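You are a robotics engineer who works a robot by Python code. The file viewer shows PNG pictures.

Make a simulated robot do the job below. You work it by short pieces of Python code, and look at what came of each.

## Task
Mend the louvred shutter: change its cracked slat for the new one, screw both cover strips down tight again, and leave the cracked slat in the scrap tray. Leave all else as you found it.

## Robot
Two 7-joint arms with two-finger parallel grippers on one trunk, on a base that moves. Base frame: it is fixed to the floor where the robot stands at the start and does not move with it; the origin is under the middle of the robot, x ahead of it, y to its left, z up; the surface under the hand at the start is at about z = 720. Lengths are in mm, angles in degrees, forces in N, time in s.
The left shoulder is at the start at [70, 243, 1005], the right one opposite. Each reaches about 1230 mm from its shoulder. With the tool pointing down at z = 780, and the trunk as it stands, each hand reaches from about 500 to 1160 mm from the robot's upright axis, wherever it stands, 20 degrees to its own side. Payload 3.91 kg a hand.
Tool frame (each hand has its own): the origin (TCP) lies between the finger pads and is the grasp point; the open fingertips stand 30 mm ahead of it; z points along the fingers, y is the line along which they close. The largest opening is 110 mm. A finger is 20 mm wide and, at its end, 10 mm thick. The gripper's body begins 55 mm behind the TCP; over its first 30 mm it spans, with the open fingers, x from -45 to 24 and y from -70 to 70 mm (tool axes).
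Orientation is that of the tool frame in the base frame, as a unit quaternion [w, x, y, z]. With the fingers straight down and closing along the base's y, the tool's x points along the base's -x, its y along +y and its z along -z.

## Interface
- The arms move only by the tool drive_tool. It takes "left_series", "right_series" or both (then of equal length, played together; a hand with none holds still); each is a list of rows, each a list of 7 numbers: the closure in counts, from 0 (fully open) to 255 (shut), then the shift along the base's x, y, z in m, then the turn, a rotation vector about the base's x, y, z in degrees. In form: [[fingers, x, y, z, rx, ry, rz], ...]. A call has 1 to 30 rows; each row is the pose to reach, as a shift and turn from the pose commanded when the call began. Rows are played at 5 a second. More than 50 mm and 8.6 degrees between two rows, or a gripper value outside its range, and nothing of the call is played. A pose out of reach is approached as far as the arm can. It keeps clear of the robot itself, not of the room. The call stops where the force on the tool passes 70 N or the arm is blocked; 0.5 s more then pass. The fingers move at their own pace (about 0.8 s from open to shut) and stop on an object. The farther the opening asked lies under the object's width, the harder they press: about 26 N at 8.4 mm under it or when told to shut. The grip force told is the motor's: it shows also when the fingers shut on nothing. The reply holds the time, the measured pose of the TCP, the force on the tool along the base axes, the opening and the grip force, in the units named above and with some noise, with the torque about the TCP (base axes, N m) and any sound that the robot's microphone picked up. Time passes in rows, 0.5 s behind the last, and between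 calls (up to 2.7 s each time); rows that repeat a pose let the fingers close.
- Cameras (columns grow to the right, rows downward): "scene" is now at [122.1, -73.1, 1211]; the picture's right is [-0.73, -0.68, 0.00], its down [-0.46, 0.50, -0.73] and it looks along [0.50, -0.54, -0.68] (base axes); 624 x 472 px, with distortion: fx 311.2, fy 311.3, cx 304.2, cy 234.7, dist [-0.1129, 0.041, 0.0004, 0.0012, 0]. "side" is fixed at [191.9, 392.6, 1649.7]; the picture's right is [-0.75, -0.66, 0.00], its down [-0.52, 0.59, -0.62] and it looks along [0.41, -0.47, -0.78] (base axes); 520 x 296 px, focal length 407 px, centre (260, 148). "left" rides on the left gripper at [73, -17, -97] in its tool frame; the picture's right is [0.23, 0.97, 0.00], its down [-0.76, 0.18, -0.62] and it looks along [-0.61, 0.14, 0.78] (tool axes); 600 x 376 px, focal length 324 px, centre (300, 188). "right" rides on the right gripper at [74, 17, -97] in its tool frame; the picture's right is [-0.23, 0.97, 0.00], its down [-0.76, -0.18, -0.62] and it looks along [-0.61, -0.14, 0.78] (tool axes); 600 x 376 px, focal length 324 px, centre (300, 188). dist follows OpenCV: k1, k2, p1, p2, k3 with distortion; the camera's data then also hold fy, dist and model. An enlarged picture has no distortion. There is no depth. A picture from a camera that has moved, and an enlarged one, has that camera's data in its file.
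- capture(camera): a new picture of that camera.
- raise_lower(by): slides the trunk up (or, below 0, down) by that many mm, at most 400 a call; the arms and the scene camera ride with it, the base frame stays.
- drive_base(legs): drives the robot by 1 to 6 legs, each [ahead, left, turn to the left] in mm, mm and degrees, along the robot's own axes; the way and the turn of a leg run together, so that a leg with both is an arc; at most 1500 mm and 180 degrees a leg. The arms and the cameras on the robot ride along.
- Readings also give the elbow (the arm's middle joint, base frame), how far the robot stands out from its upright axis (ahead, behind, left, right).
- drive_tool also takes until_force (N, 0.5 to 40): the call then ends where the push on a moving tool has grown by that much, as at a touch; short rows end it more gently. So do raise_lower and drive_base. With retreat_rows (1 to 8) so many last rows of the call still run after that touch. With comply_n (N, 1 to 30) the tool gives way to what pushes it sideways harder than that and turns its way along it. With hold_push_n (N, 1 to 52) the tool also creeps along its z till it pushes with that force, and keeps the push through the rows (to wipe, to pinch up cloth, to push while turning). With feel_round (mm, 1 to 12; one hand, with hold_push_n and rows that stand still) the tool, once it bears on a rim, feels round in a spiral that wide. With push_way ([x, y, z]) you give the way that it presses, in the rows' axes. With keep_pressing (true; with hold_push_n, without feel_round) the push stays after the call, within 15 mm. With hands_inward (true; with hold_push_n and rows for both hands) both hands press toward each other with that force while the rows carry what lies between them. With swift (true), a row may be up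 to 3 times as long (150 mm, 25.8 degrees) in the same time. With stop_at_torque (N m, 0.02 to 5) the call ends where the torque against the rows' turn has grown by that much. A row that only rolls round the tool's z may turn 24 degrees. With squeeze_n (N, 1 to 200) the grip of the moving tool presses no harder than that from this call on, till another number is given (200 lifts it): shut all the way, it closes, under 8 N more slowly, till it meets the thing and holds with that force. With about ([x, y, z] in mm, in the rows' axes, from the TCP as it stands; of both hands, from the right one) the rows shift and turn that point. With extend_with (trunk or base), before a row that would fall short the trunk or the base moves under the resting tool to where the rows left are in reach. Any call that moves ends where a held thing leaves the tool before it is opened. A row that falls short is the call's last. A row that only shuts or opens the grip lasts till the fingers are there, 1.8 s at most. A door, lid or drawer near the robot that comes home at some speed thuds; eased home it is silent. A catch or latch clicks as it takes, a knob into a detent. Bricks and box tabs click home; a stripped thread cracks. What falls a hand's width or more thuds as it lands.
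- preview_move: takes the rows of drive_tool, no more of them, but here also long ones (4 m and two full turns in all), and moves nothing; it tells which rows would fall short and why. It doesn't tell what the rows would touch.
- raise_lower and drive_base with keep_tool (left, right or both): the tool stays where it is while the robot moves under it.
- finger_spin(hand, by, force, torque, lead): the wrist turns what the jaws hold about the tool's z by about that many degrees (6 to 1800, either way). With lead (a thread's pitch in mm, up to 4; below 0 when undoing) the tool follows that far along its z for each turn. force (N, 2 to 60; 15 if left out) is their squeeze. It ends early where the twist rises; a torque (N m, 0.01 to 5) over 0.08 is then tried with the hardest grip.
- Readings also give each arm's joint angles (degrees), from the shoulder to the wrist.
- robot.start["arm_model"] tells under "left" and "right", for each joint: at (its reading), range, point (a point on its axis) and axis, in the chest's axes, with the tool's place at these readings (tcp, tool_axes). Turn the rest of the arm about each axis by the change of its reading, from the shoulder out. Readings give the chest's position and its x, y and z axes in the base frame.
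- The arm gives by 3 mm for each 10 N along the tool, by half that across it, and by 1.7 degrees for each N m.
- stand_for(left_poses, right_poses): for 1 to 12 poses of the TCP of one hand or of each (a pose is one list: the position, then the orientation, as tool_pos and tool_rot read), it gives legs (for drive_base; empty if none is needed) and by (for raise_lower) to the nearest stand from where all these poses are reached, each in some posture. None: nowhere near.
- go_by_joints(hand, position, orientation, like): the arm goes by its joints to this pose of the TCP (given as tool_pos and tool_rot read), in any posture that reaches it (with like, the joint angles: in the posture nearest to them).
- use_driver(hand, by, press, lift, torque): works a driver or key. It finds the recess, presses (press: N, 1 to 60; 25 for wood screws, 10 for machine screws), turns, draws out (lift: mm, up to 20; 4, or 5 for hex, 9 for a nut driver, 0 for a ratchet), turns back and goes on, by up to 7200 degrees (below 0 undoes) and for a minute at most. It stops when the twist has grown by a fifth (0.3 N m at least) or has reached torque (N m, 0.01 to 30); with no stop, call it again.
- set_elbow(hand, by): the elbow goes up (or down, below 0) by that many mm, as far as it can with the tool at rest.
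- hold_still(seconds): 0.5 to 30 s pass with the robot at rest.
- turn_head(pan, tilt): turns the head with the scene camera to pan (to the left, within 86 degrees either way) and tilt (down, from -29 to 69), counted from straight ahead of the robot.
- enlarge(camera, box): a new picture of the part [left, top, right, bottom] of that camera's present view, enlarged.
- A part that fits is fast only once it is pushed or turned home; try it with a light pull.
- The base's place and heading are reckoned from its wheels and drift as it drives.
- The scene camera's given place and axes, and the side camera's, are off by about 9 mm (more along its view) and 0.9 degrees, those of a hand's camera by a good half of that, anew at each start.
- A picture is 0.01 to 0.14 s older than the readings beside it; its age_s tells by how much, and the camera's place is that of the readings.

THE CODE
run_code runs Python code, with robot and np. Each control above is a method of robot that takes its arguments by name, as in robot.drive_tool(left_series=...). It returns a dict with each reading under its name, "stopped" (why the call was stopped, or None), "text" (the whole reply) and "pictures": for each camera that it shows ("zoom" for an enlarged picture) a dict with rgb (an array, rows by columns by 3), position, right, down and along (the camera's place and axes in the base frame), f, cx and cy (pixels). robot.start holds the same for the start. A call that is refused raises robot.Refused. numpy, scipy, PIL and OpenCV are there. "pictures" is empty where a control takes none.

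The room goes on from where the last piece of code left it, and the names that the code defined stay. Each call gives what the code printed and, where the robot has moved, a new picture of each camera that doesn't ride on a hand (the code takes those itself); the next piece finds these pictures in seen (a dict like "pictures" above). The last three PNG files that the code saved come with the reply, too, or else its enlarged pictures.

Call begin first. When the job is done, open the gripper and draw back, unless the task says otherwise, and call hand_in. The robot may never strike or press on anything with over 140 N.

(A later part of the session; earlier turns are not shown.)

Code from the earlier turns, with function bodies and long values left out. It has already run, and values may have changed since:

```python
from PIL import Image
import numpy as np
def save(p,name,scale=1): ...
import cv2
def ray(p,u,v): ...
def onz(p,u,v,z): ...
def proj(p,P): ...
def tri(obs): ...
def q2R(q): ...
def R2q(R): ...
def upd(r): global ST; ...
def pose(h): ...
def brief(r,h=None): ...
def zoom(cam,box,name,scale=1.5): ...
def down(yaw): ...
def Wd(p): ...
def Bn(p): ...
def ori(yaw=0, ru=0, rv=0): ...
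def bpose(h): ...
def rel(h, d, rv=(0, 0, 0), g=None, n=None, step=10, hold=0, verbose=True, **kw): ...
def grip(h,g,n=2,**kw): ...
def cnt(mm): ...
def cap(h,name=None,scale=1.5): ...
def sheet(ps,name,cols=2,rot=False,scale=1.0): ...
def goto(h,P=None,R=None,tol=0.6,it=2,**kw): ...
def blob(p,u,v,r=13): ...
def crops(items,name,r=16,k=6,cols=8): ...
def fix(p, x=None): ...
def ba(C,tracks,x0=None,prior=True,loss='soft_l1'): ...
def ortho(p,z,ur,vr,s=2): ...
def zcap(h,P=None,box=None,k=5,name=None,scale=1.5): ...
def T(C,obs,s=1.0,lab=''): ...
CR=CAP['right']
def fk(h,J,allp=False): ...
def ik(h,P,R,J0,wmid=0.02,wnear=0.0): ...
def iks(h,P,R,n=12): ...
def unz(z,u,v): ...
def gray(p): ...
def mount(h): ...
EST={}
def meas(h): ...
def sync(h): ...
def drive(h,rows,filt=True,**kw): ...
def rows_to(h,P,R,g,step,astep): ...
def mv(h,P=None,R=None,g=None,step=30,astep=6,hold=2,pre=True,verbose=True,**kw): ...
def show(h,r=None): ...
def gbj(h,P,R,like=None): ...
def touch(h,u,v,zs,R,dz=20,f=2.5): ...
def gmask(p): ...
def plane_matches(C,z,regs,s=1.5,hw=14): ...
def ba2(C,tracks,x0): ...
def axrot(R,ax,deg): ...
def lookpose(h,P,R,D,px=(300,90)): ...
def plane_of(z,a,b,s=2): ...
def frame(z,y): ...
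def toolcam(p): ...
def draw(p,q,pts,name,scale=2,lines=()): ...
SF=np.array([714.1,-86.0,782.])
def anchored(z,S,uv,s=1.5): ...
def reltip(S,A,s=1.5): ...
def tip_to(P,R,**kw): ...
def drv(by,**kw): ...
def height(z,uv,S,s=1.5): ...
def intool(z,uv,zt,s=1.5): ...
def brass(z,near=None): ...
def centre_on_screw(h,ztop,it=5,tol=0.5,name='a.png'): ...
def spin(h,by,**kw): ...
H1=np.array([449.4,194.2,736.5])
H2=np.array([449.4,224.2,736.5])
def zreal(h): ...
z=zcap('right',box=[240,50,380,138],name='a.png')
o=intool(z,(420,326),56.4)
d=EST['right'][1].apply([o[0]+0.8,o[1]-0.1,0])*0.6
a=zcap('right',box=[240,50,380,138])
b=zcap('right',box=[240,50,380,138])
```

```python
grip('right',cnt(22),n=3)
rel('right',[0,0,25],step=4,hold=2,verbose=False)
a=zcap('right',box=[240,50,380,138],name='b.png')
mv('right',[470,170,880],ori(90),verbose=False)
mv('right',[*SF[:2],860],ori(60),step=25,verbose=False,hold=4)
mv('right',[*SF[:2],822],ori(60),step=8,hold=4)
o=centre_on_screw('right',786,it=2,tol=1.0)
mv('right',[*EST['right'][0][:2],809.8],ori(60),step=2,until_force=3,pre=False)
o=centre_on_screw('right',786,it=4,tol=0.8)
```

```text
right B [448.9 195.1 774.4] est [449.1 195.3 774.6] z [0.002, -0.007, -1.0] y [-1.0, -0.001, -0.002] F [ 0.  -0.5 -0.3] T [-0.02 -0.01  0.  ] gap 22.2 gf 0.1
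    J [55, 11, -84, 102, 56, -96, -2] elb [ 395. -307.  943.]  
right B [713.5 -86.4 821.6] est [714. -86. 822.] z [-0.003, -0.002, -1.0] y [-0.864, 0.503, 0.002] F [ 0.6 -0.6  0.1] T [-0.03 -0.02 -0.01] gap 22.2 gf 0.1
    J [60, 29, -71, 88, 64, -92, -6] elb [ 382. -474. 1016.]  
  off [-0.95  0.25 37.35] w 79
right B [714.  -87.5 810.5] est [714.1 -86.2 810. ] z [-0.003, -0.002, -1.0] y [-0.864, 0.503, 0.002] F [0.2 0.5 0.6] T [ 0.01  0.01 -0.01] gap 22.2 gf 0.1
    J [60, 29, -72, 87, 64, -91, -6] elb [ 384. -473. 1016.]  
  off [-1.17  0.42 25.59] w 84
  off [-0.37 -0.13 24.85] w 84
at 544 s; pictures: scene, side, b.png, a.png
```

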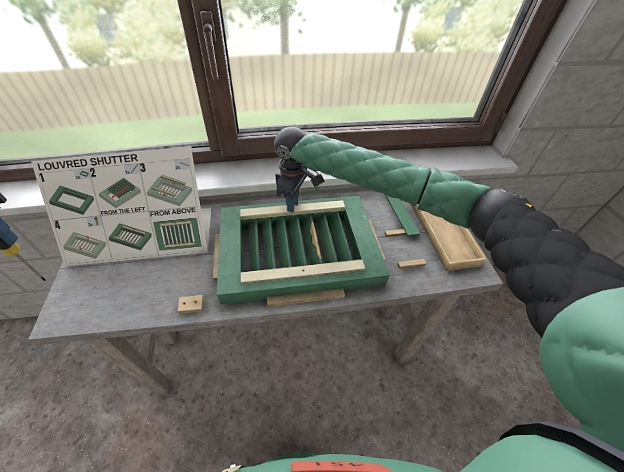

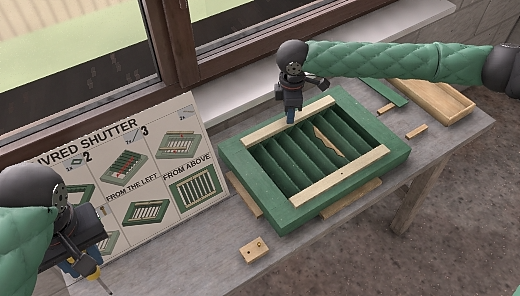

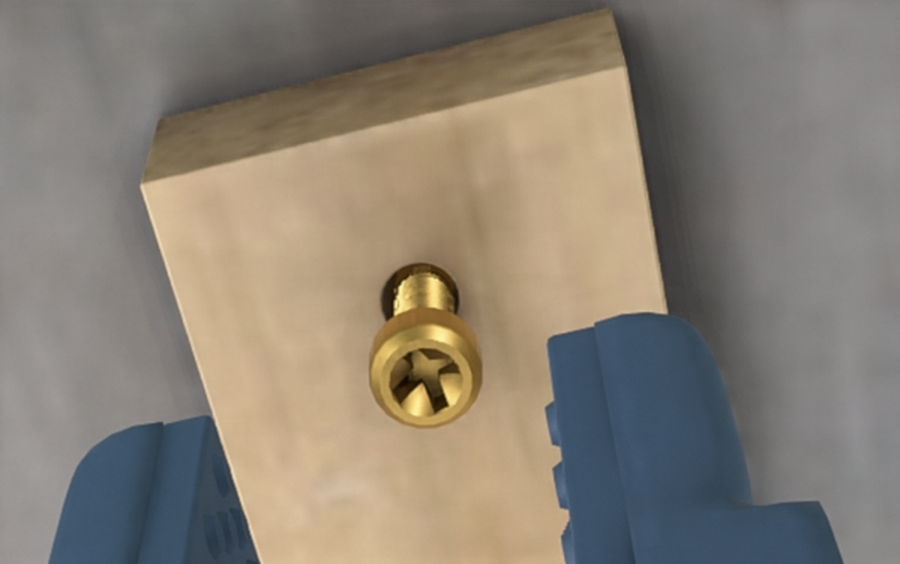

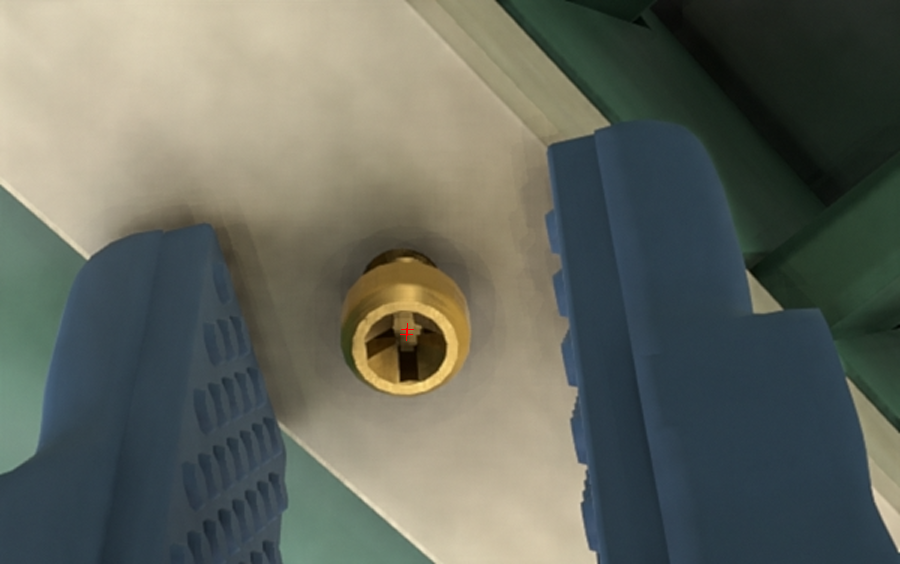

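```python
grip('right',cnt(17),n=2)
r=spin('right',-1080,force=15,lead=-2.0)
a=zcap('right',box=[240,60,380,168])
if r['stopped'] and 'come off' in r['stopped']:
    rel('right',[0,0,12],step=1.5,hold=2,g=255,until_force=5)
    b=zcap('right',box=[240,60,380,168])
    rel('right',[0,0,18],step=2,hold=2,g=255,until_force=5)
    c=zcap('right',box=[240,60,380,168]); sheet([a,b,c],'a.png',2,scale=1.3)
```

```text
right B [712.6 -86.5 810.7] est [714.2 -85.3 810. ] z [-0.002, 0.006, -1.0] y [-0.864, 0.503, 0.005] F [ 0.  -0.4  0.5] T [0.01 0.   0.  ] gap 17.0 gf 0.1
    J [60, 29, -72, 87, 64, -90, -6] elb [ 383. -473. 1013.]  
right B [713.7 -86.7 819.5] est [714.6 -86.2 819.7] z [0.005, -0.002, -1.0] y [0.504, -0.863, 0.004] F [0.3 0.2 0.1] T [-0.01  0.02 -0.01] gap 7.8 gf 19.2
    J [64, 30, -76, 88, 67, -89, -155] elb [ 394. -480. 1038.] STOP it has come off its thread and is still held ['fingers rolled: -690.0', 'strokes: 5', 'stopped: it has come off its thread and is still held']
right B [713.7 -84.3 830.9] est [714.5 -85.  831.4] z [0.005, -0.002, -1.0] y [0.504, -0.863, 0.004] F [-0.6  0.5 -0.7] T [-0.04 -0.02 -0.01] gap 7.8 gf 19.9
    J [64, 30, -76, 88, 67, -90, -154] elb [ 393. -482. 1042.]  
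right B [714.2 -85.7 848.5] est [714.6 -84.8 849.3] z [0.005, -0.002, -1.0] y [0.504, -0.863, 0.004] F [-0.4  0.3  0.2] T [ 0.01  0.01 -0.03] gap 7.8 gf 19.3
    J [65, 31, -75, 89, 68, -91, -154] elb [ 397. -485. 1048.]
at 592 s; pictures: scene, side, a.png
```

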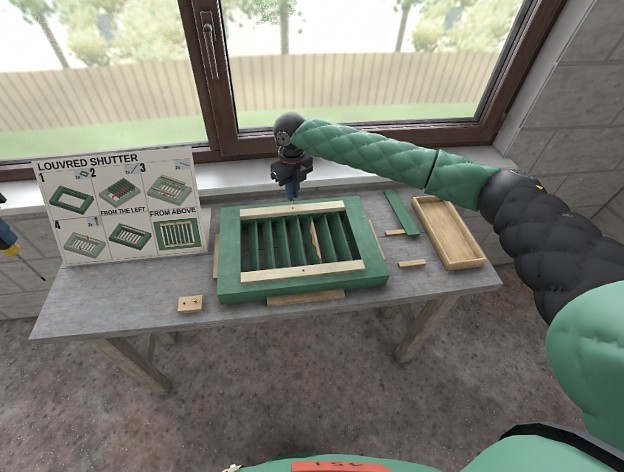

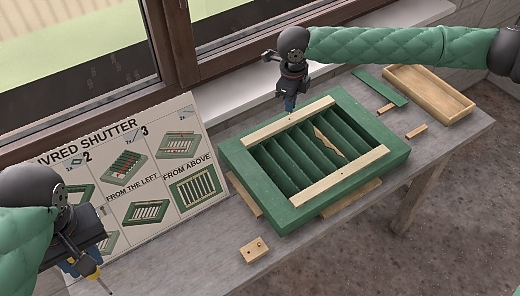

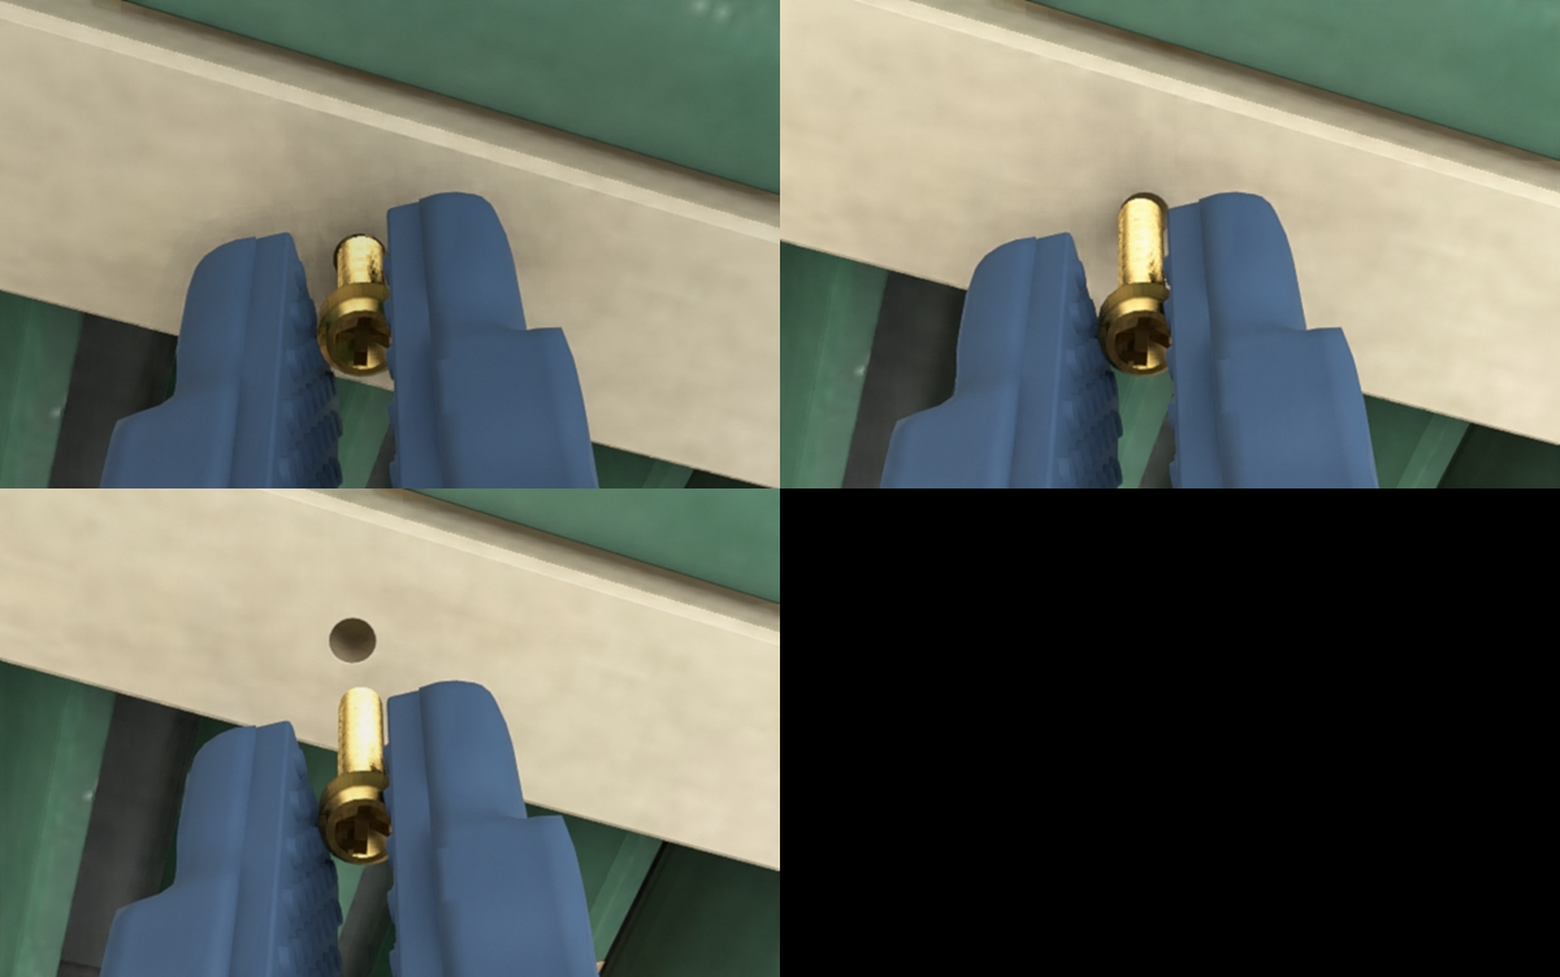

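```python
print('tip',intool(c,(361,705-488),52.5,1.3),'head',intool(c,(359,834-488),23.5,1.3))
mv('right',[560,50,870],ori(150),step=15,astep=5,verbose=False)
mv('right',H2+[0,0,120],ori(90),step=15,astep=5,verbose=False)
mv('right',H2+[0,0,62],ori(90),step=8,hold=4)
z=zcap('right',box=[240,50,380,138],name='a.png'); zt=zreal('right')-736.5; print(zt)
```

```text
tip [-1.74 -0.2  52.5 ] head [-1.72 -0.5  23.5 ]
right B [446.7 222.7 798.9] est [449.1 223.8 798.4] z [0.003, -0.002, -1.0] y [-1.0, -0.005, -0.003] F [-0.5  0.5  0.9] T [ 0.01  0.   -0.01] gap 7.8 gf 19.5
    J [55, 8, -82, 101, 56, -98, -1] elb [ 399. -278.  942.]  
61.73676109127359
at 602 s; pictures: scene, side, a.png
```

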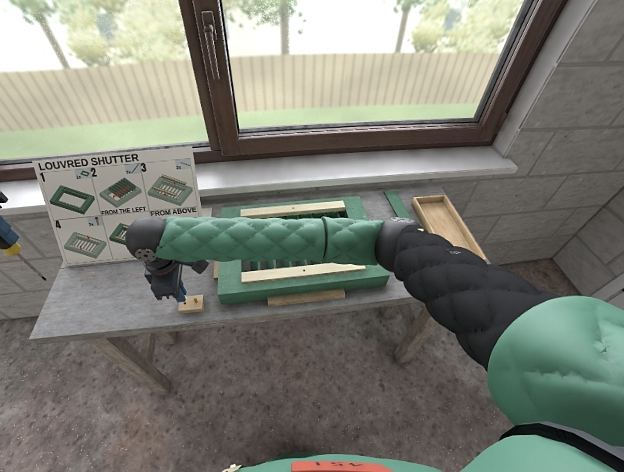

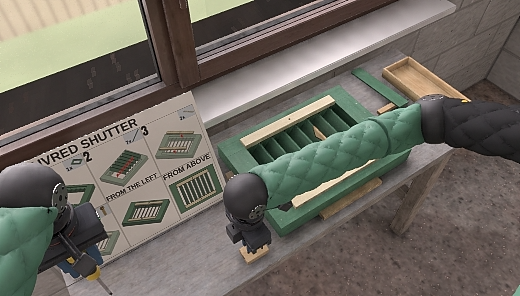

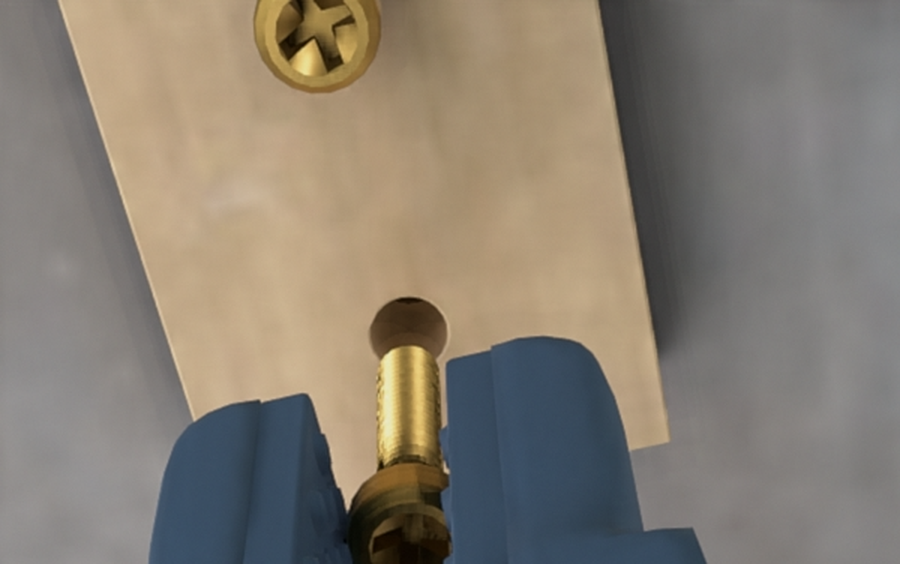

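```python
o=intool(z,(409,333),zt); print(o)
d=EST['right'][1].apply([o[0]+1.7,o[1]+0.2,0])
rel('right',[d[0],d[1],-6],step=3,hold=3)
a=zcap('right',box=[240,50,380,138])
r=rel('right',[0,0,-22],step=1,until_force=2.5)
b=zcap('right',box=[240,50,380,138])
if EST['right'][0][2]<777:
    grip('right',cnt(22),n=3); rel('right',[0,0,25],step=4,hold=2,verbose=False)
c=zcap('right',box=[220,10,400,123]); sheet([a,b,c],'a.png',2,scale=1.3)
```

```text
[-2.58 -0.36 61.74]
right B [448.3 223.6 794. ] est [449.2 224.4 792.8] z [0.003, -0.002, -1.0] y [-1.0, -0.005, -0.003] F [ 0.5 -0.2 -0.1] T [ 0.01  0.   -0.02] gap 7.8 gf 19.7
    J [56, 8, -83, 101, 56, -97, -1] elb [ 402. -279.  944.]  
right B [446.1 224.4 776.8] est [448.3 224.2 777.5] z [0.006, -0.002, -1.0] y [-1.0, -0.005, -0.006] F [ 1.2 -0.4 -0.5] T [ 0.02 -0.08 -0.03] gap 7.8 gf 20.2
    J [55, 8, -84, 100, 55, -96, -2] elb [ 397. -281.  938.] STOP stopped in row 17 (right hand): the force on the tool changed by as much as was asked; the commanded pose now
at 607 s; pictures: scene, side, a.png
```

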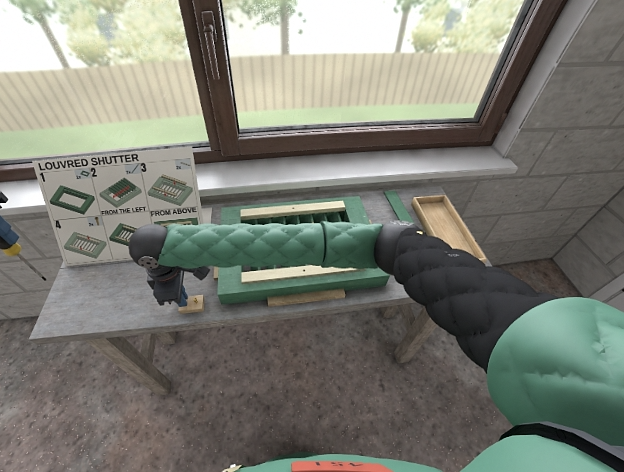

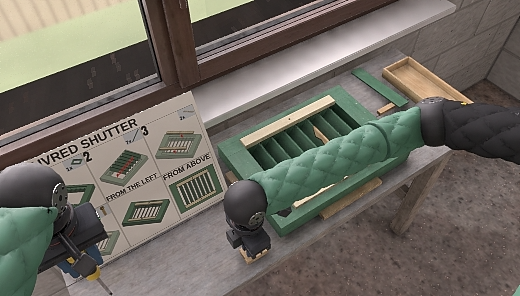

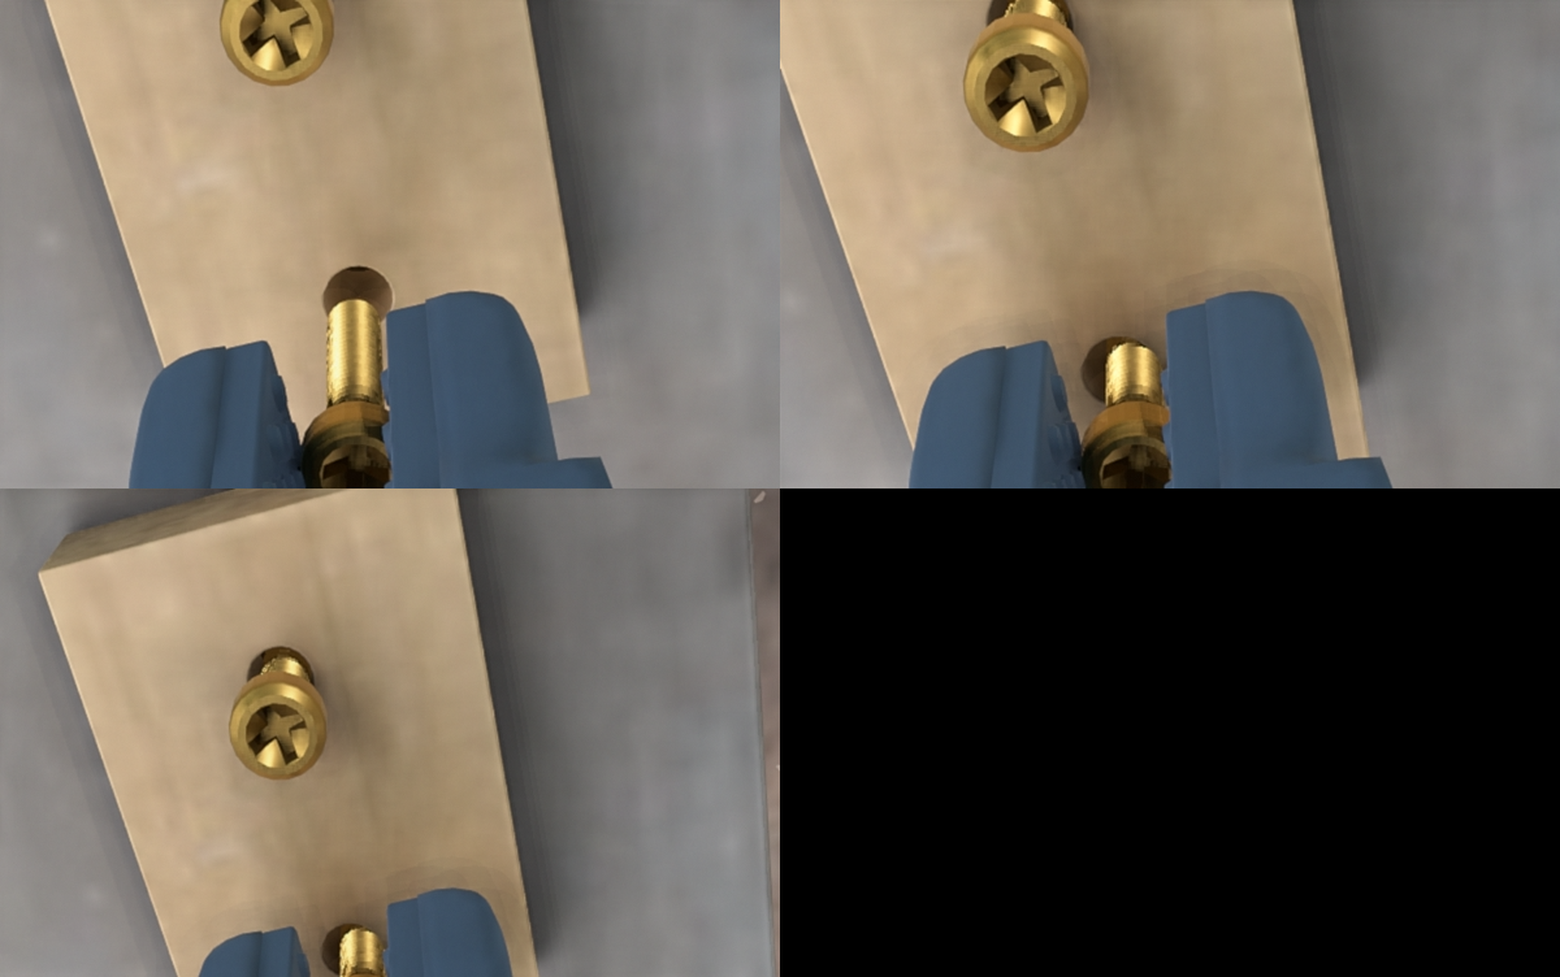

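```python
rel('right',[1.2,0,-4],step=0.8,until_force=3)
grip('right',cnt(22),n=3); rel('right',[0,0,25],step=4,hold=2,verbose=False)
c=zcap('right',box=[220,10,400,123],name='b.png')
mv('right',[470,170,880],ori(90),g=0,verbose=False,squeeze_n=200)
n0=len(CR)
for P,R in [([483,20,860],ori(90)),([483,-200,860],ori(90)),([714,-200,860],ori(90)),([714,20,860],ori(90))]:
    mv('right',P,R,hold=4,verbose=False); cap('right')
sheet(CR[n0:],'a.png',2,scale=1.3); print(n0)
```

```text
right B [449.8 223.3 774.4] est [449.5 224.2 773.5] z [0.003, -0.002, -1.0] y [-1.0, -0.005, -0.003] F [-0.4 -0.3  0.3] T [ 0.02  0.01 -0.01] gap 7.8 gf 19.9
    J [55, 8, -84, 100, 55, -96, -2] elb [ 397. -276.  940.]  
right B [449.9 224.6 774. ] est [449.5 224.2 773.5] z [0.002, -0.004, -1.0] y [-1.0, -0.005, -0.002] F [0.5 0.4 0.2] T [-0.01 -0.02  0.02] gap 21.9 gf 0.1
    J [55, 8, -84, 100, 55, -96, -2] elb [ 397. -276.  940.]  
36
at 623 s; pictures: scene, side, b.png, a.png
```

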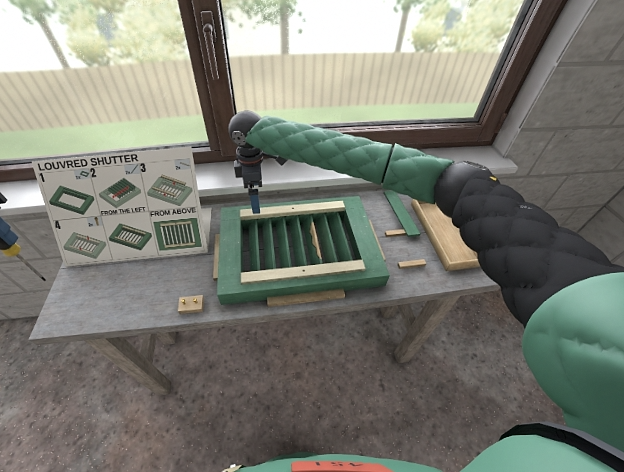

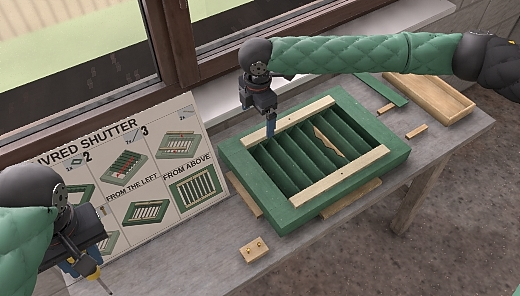

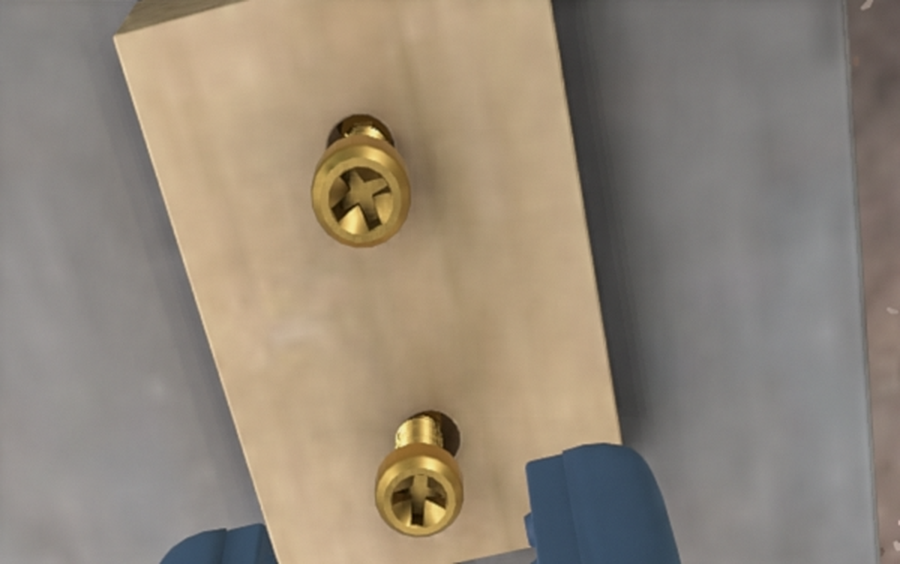

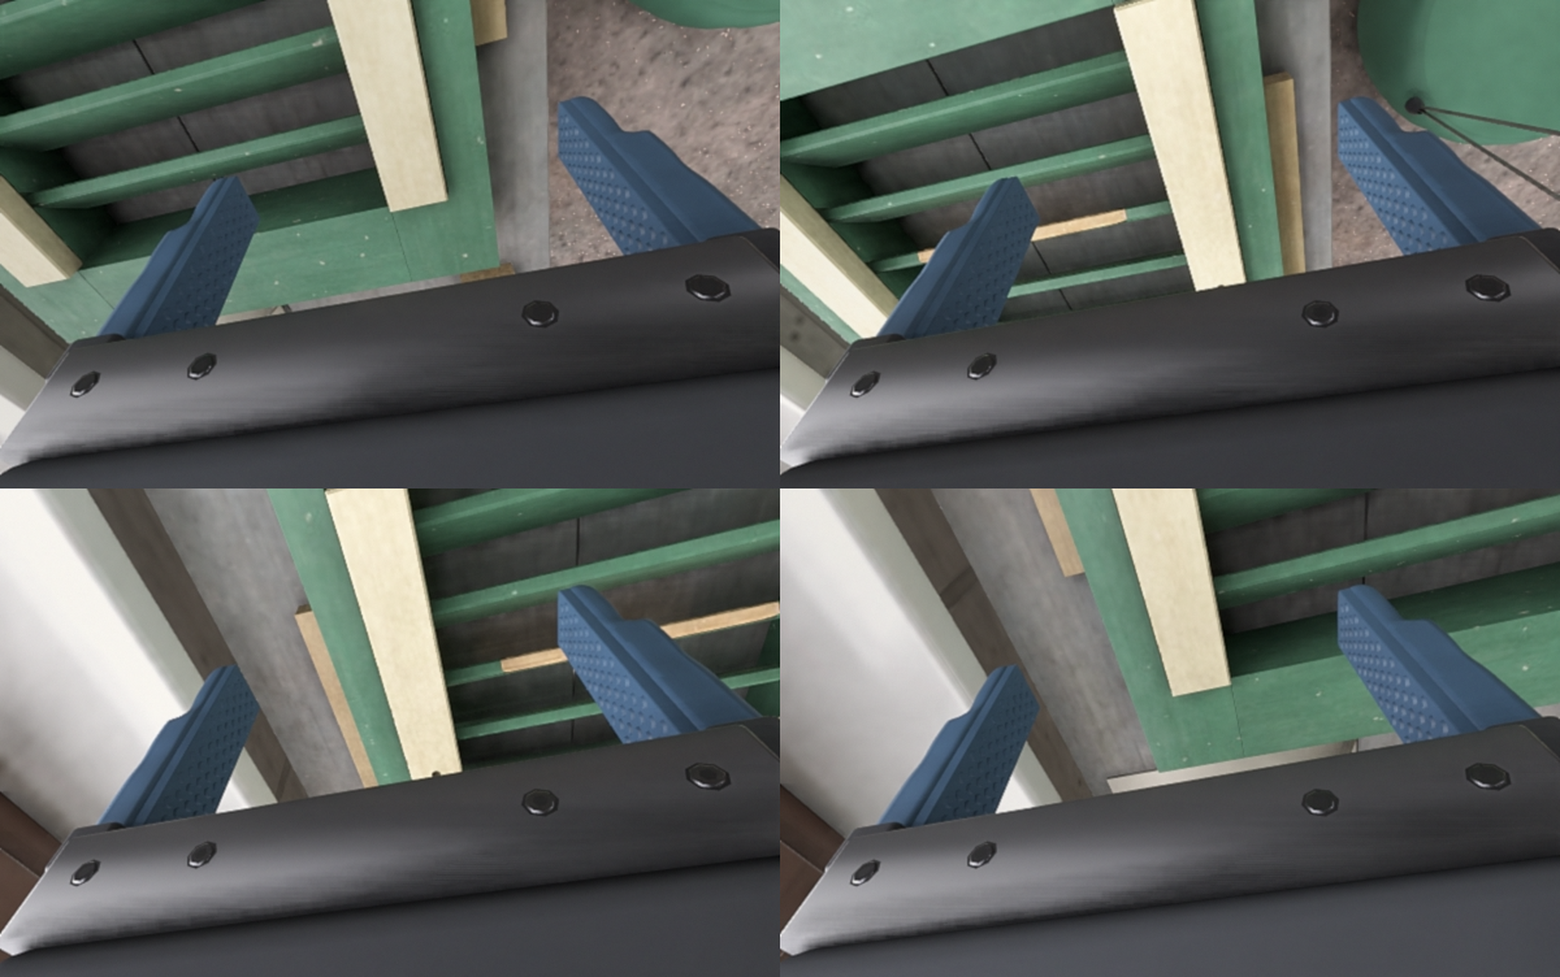

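```python
for i,c in ((36,[(391,211),(447,200)]),(37,[(1115-780,11),(1191-780,-6)]),(38,[(326,493-488)]),(39,[(1173-780,696-488),(1229-780,684-488)])):
    print(i,[onz(fix(CR[i]),u/1.3,v/1.3,778) for u,v in c])
def grid(im,ur,vr,s,step=10):
    im=im.copy()
    for u in range(int(np.ceil(ur[0]/step))*step,int(ur[1])+1,step):
        y=int(round((ur[1]-u)*s)); cv2.line(im,(0,y),(8,y),(255,0,0),1); cv2.putText(im,str(u),(10,y+4),0,0.35,(255,0,0),1)
    for v in range(int(np.ceil(vr[0]/step/2))*step*2,int(vr[1])+1,step*2):
        x=int(round((vr[1]-v)*s)); cv2.line(im,(x,0),(x,8),(255,0,0),1); cv2.putText(im,str(v),(x-12,20),0,0.35,(255,0,0),1)
    return im
ims=[]
for i,ur in ((36,(440,520)),(37,(440,520)),(38,(680,760)),(39,(680,760))):
    ims.append(grid(ortho(CR[i],778,ur,(-270,100),3.5),ur,(-270,100),3.5))
Image.fromarray(np.vstack(ims)).save('a.png')
```

```text
36 [array([497.25,  72.46, 778.  ]), array([467.38,  72.91, 778.  ])]
37 [array([ 496.09, -244.  ,  778.  ]), array([ 466.14, -242.43,  778.  ])]
38 [array([ 729.05, -244.7 ,  778.  ])]
39 [array([730.04,  74.13, 778.  ]), array([700.22,  73.82, 778.  ])]
at 623 s; pictures: a.png
```

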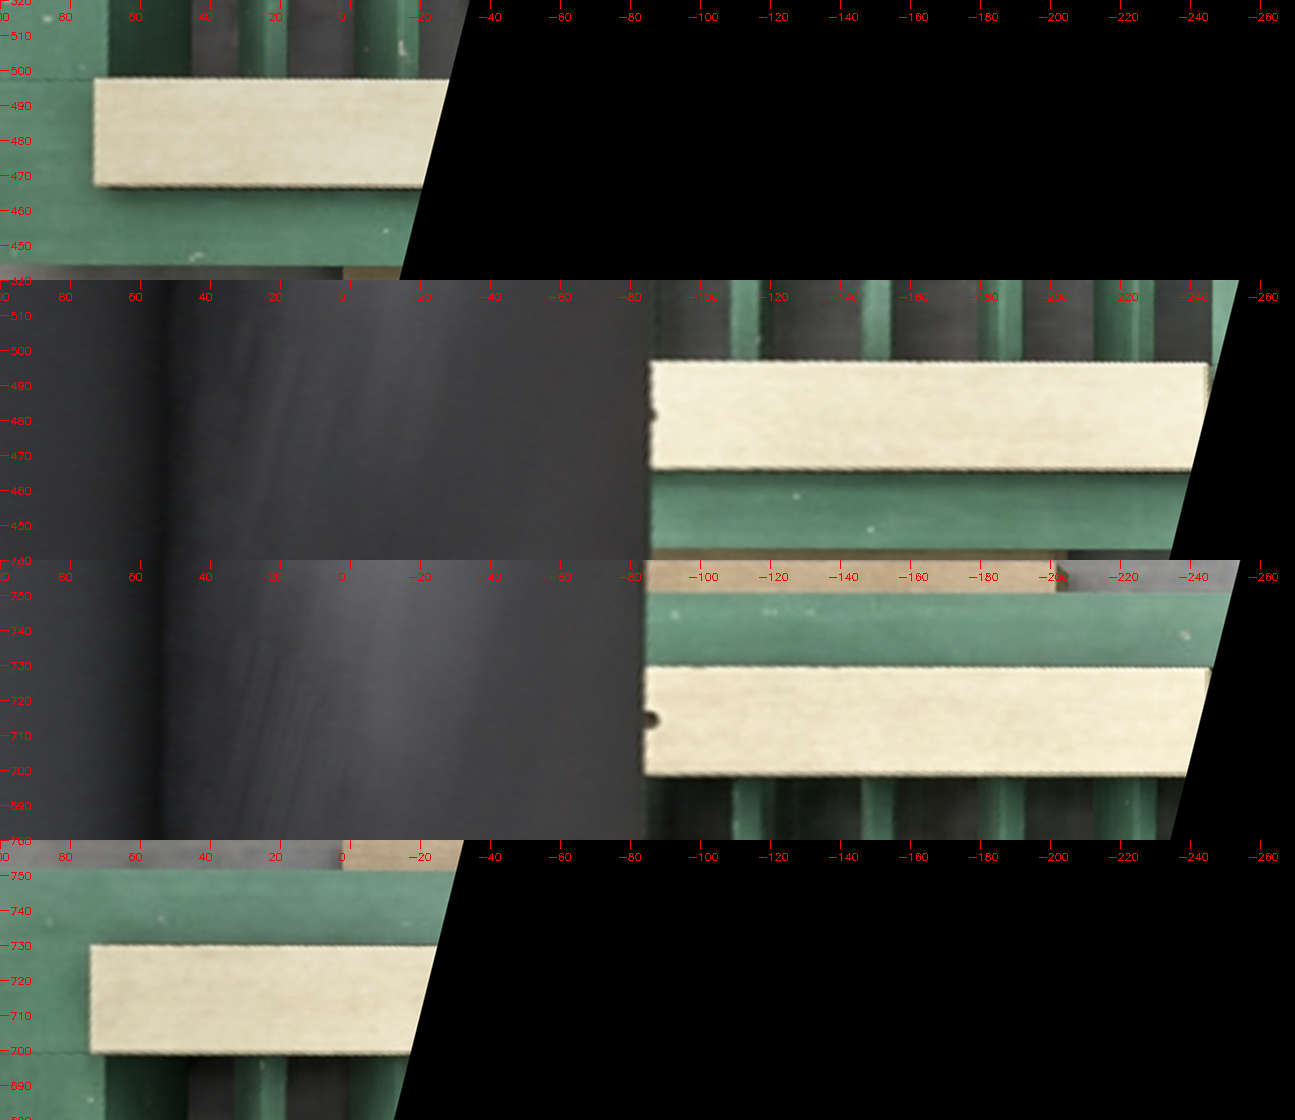

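```python
RS=ori(89.85)
mv('right',[482,-85.5,850],RS,g=cnt(46),hold=4,verbose=False)
mv('right',[482,-85.5,810],RS,step=10,hold=3)
a=zcap('right',box=[200,50,420,188]); 
r=rel('right',[0,0,-13],step=1,until_force=2.5)
if r['stopped']: rel('right',[0,0,1.0],hold=2,filt=False)
b=zcap('right',box=[200,50,420,188]); sheet([a,b],'a.png',2,scale=1.3)
```

```text
right B [482.7 -88.2 809.5] est [482.3 -86.1 809.7] z [-0.002, 0.001, -1.0] y [-1.0, 0.002, 0.002] F [ 0.4 -0.7  0.3] T [-0.02  0.   -0.01] gap 45.6 gf 0.0
    J [57, 41, -80, 119, 62, -90, -14] elb [ 321. -567. 1015.]  
right B [480.8 -85.7 800.1] est [481.2 -86.3 799.9] z [-0.002, 0.001, -1.0] y [-1.0, 0.002, 0.002] F [0.8 0.3 1.5] T [ 0.01 -0.02 -0.01] gap 45.6 gf 0.1
    J [57, 41, -81, 118, 62, -90, -14] elb [ 320. -567. 1011.] STOP stopped in row 13 (right hand): the force on the tool changed by as much as was asked; the commanded pose now  
right B [480.2 -85.2 800.2] est [481.2 -86.3 800.9] z [-0.002, 0.001, -1.0] y [-1.0, 0.002, 0.002] F [-0.3 -0.2  0.7] T [-0.02  0.   -0.01] gap 45.6 gf 0.0
    J [57, 41, -81, 118, 62, -90, -14] elb [ 320. -561. 1011.]
at 631 s; pictures: scene, side, a.png
```

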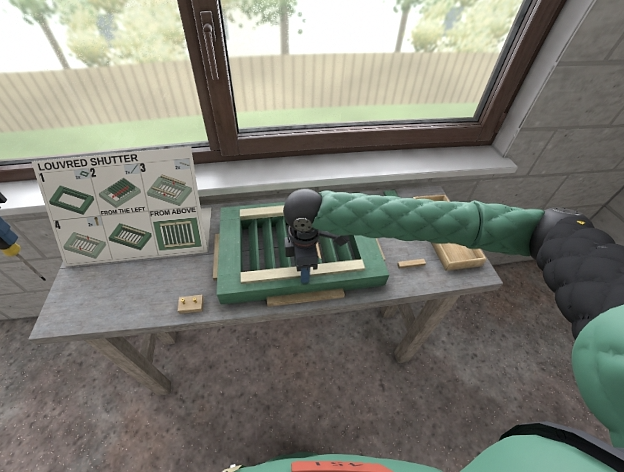

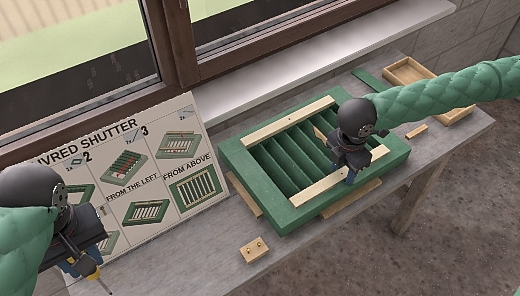

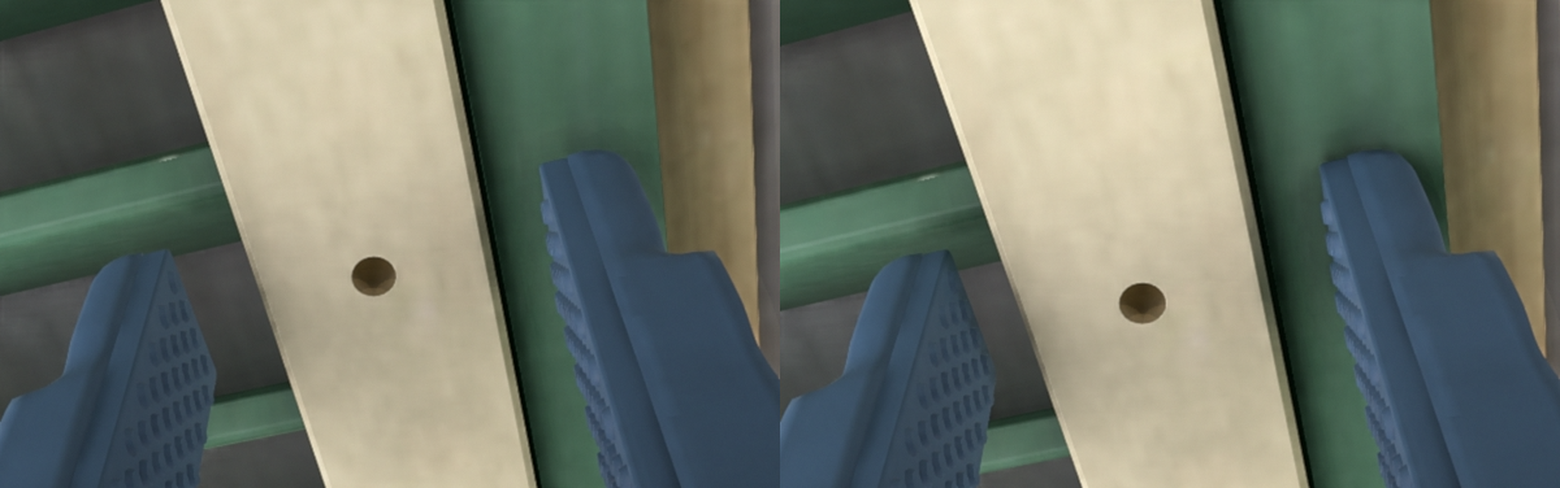

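```python
o=intool(b,(1142-780,303),22.3,1.3); print(o)
d=EST['right'][1].apply([o[0],o[1],0])*0.8; rel('right',[d[0],d[1],0.3],hold=3,filt=False)
grip('right',cnt(35),n=2); grip('right',255,n=4)
a=cap('right'); za=zcap('right',box=[200,50,420,188])
STRIP_N=dict(P=meas('right')[0],R=EST['right'][1],est=EST['right'][0].copy(),z=za)
rel('right',[0,0,16],step=1.5,hold=2,until_force=6)
b=cap('right'); zb=zcap('right',box=[200,50,420,188]); sheet([a,b,za,zb],'a.png',2,scale=1.3)
zoom('scene',[220,220,390,348],'b.png')
```

```text
[-0.5  -0.69 22.3 ]
right B [481.4 -83.4 799.9] est [481.8 -85.9 801.2] z [-0.002, 0.001, -1.0] y [-1.0, 0.002, 0.002] F [-0.9 -0.  -0.2] T [ 0.02 -0.    0.04] gap 45.6 gf 0.1
    J [57, 41, -81, 118, 62, -90, -14] elb [ 321. -564. 1013.]  
right B [481.1 -83.5 799.7] est [481.8 -85.9 801.2] z [-0.002, 0.001, -1.0] y [-1.0, 0.002, 0.002] F [-0.  -0.7 -0.1] T [-0.02  0.    0.  ] gap 34.4 gf 0.1
    J [57, 41, -81, 118, 62, -90, -14] elb [ 321. -564. 1013.]  
right B [481.9 -83.6 799.4] est [481.8 -85.9 801.2] z [-0.004, -0.002, -1.0] y [-1.0, 0.004, 0.004] F [-0.4  0.5 -0.3] T [-0.06  0.03  0.01] gap 30.5 gf 26.0
    J [57, 41, -81, 118, 62, -90, -14] elb [ 321. -564. 1014.]  
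right B [482.7 -85.1 818. ] est [482.8 -85.8 817.6] z [-0.004, -0.002, -1.0] y [-1.0, 0.004, 0.004] F [ 0.2 -0.1 -1.4] T [ 0.01 -0.01  0.02] gap 30.5 gf 26.5
    J [58, 41, -80, 119, 63, -91, -14] elb [ 325. -564. 1016.]
at 637 s; pictures: scene, side, a.png, b.png
```

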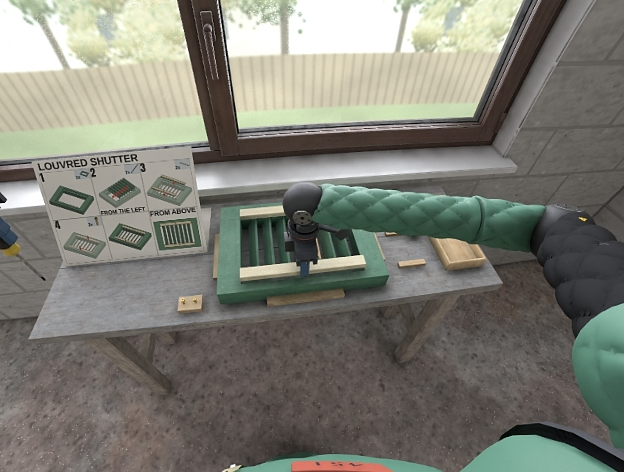

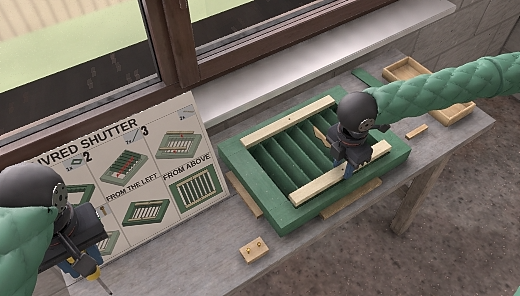

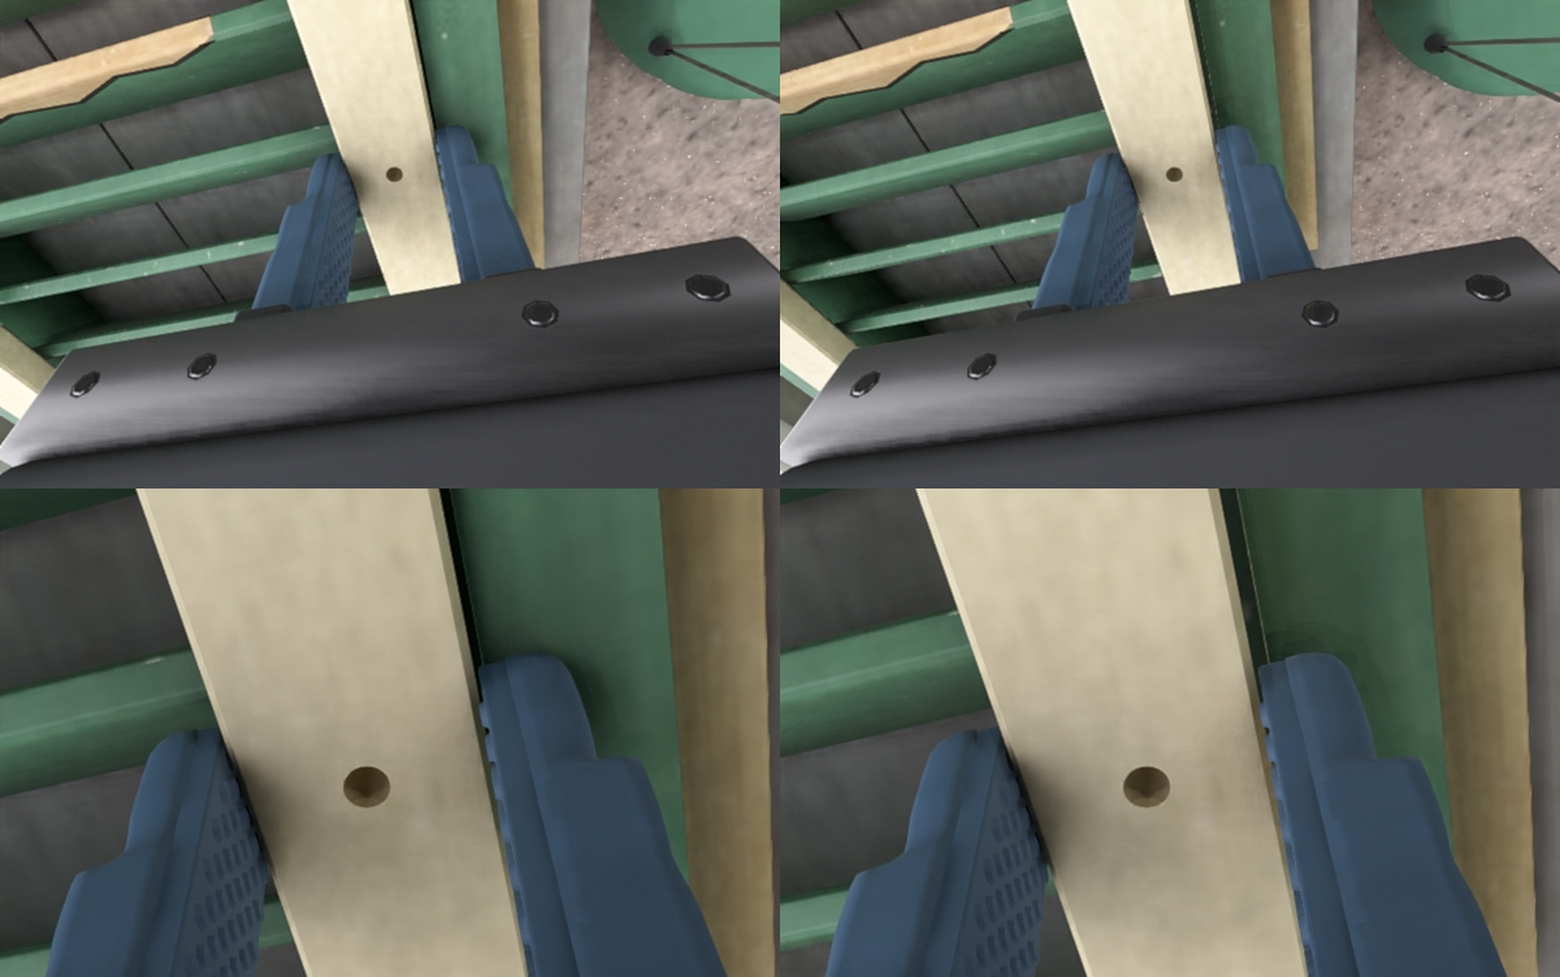

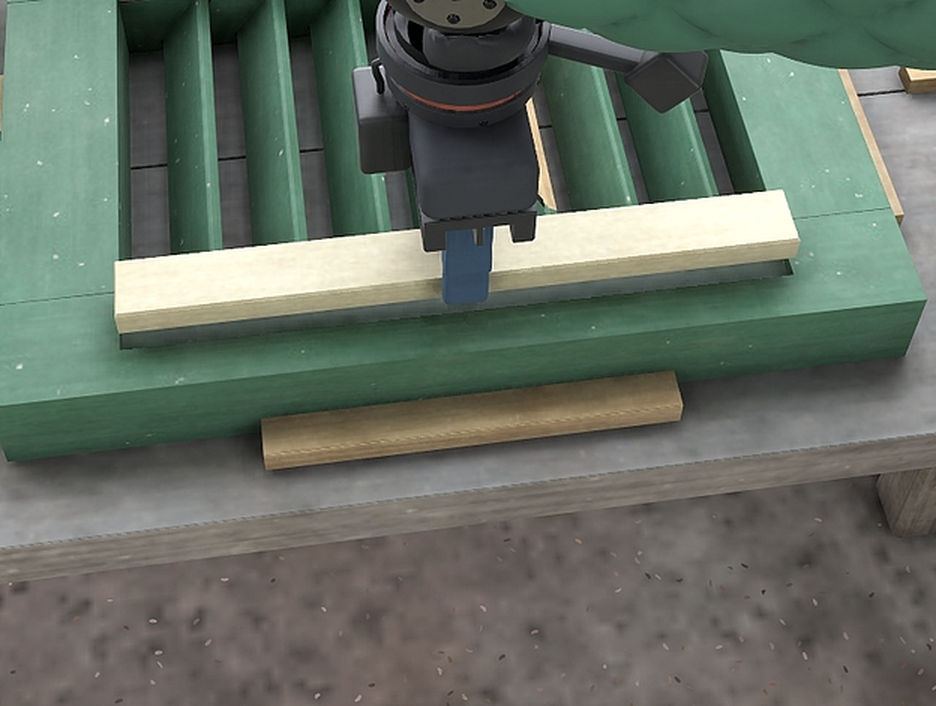

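```python
rel('right',[0,0,20],step=4,hold=0,verbose=False)
mv('right',[598,-40,840],ori(45),step=10,astep=3,verbose=False,hold=0)
mv('right',[598,60,840],ori(0),step=10,astep=3,verbose=False,hold=0)
mv('right',[598,106,825],ori(0),step=8,hold=3)
a=cap('right')
r=rel('right',[0,0,-22],step=1.2,until_force=3)
b=cap('right'); sheet([a,b],'a.png',2,scale=1.3)
```

```text
right B [598.  107.4 824.4] est [597.8 106.5 824.8] z [-0.001, -0.006, -1.0] y [-0.005, 1.0, -0.006] F [ 1.2 -0.4 -1.8] T [-0.04 -0.01  0.01] gap 30.5 gf 26.0
    J [54, 16, -69, 95, 56, -101, 70] elb [ 391. -349.  950.]  
right B [596.7 107.7 808.5] est [595.7 106.4 808.5] z [-0.001, -0.006, -1.0] y [-0.005, 1.0, -0.006] F [-0.1  1.5 -1.8] T [-0.01 -0.01  0.04] gap 30.5 gf 26.8
    J [54, 16, -70, 94, 55, -100, 69] elb [ 385. -352.  941.] STOP stopped in row 16 (right hand): the force on the tool changed by as much as was asked; the commanded pose now
at 651 s; pictures: scene, side, a.png
```

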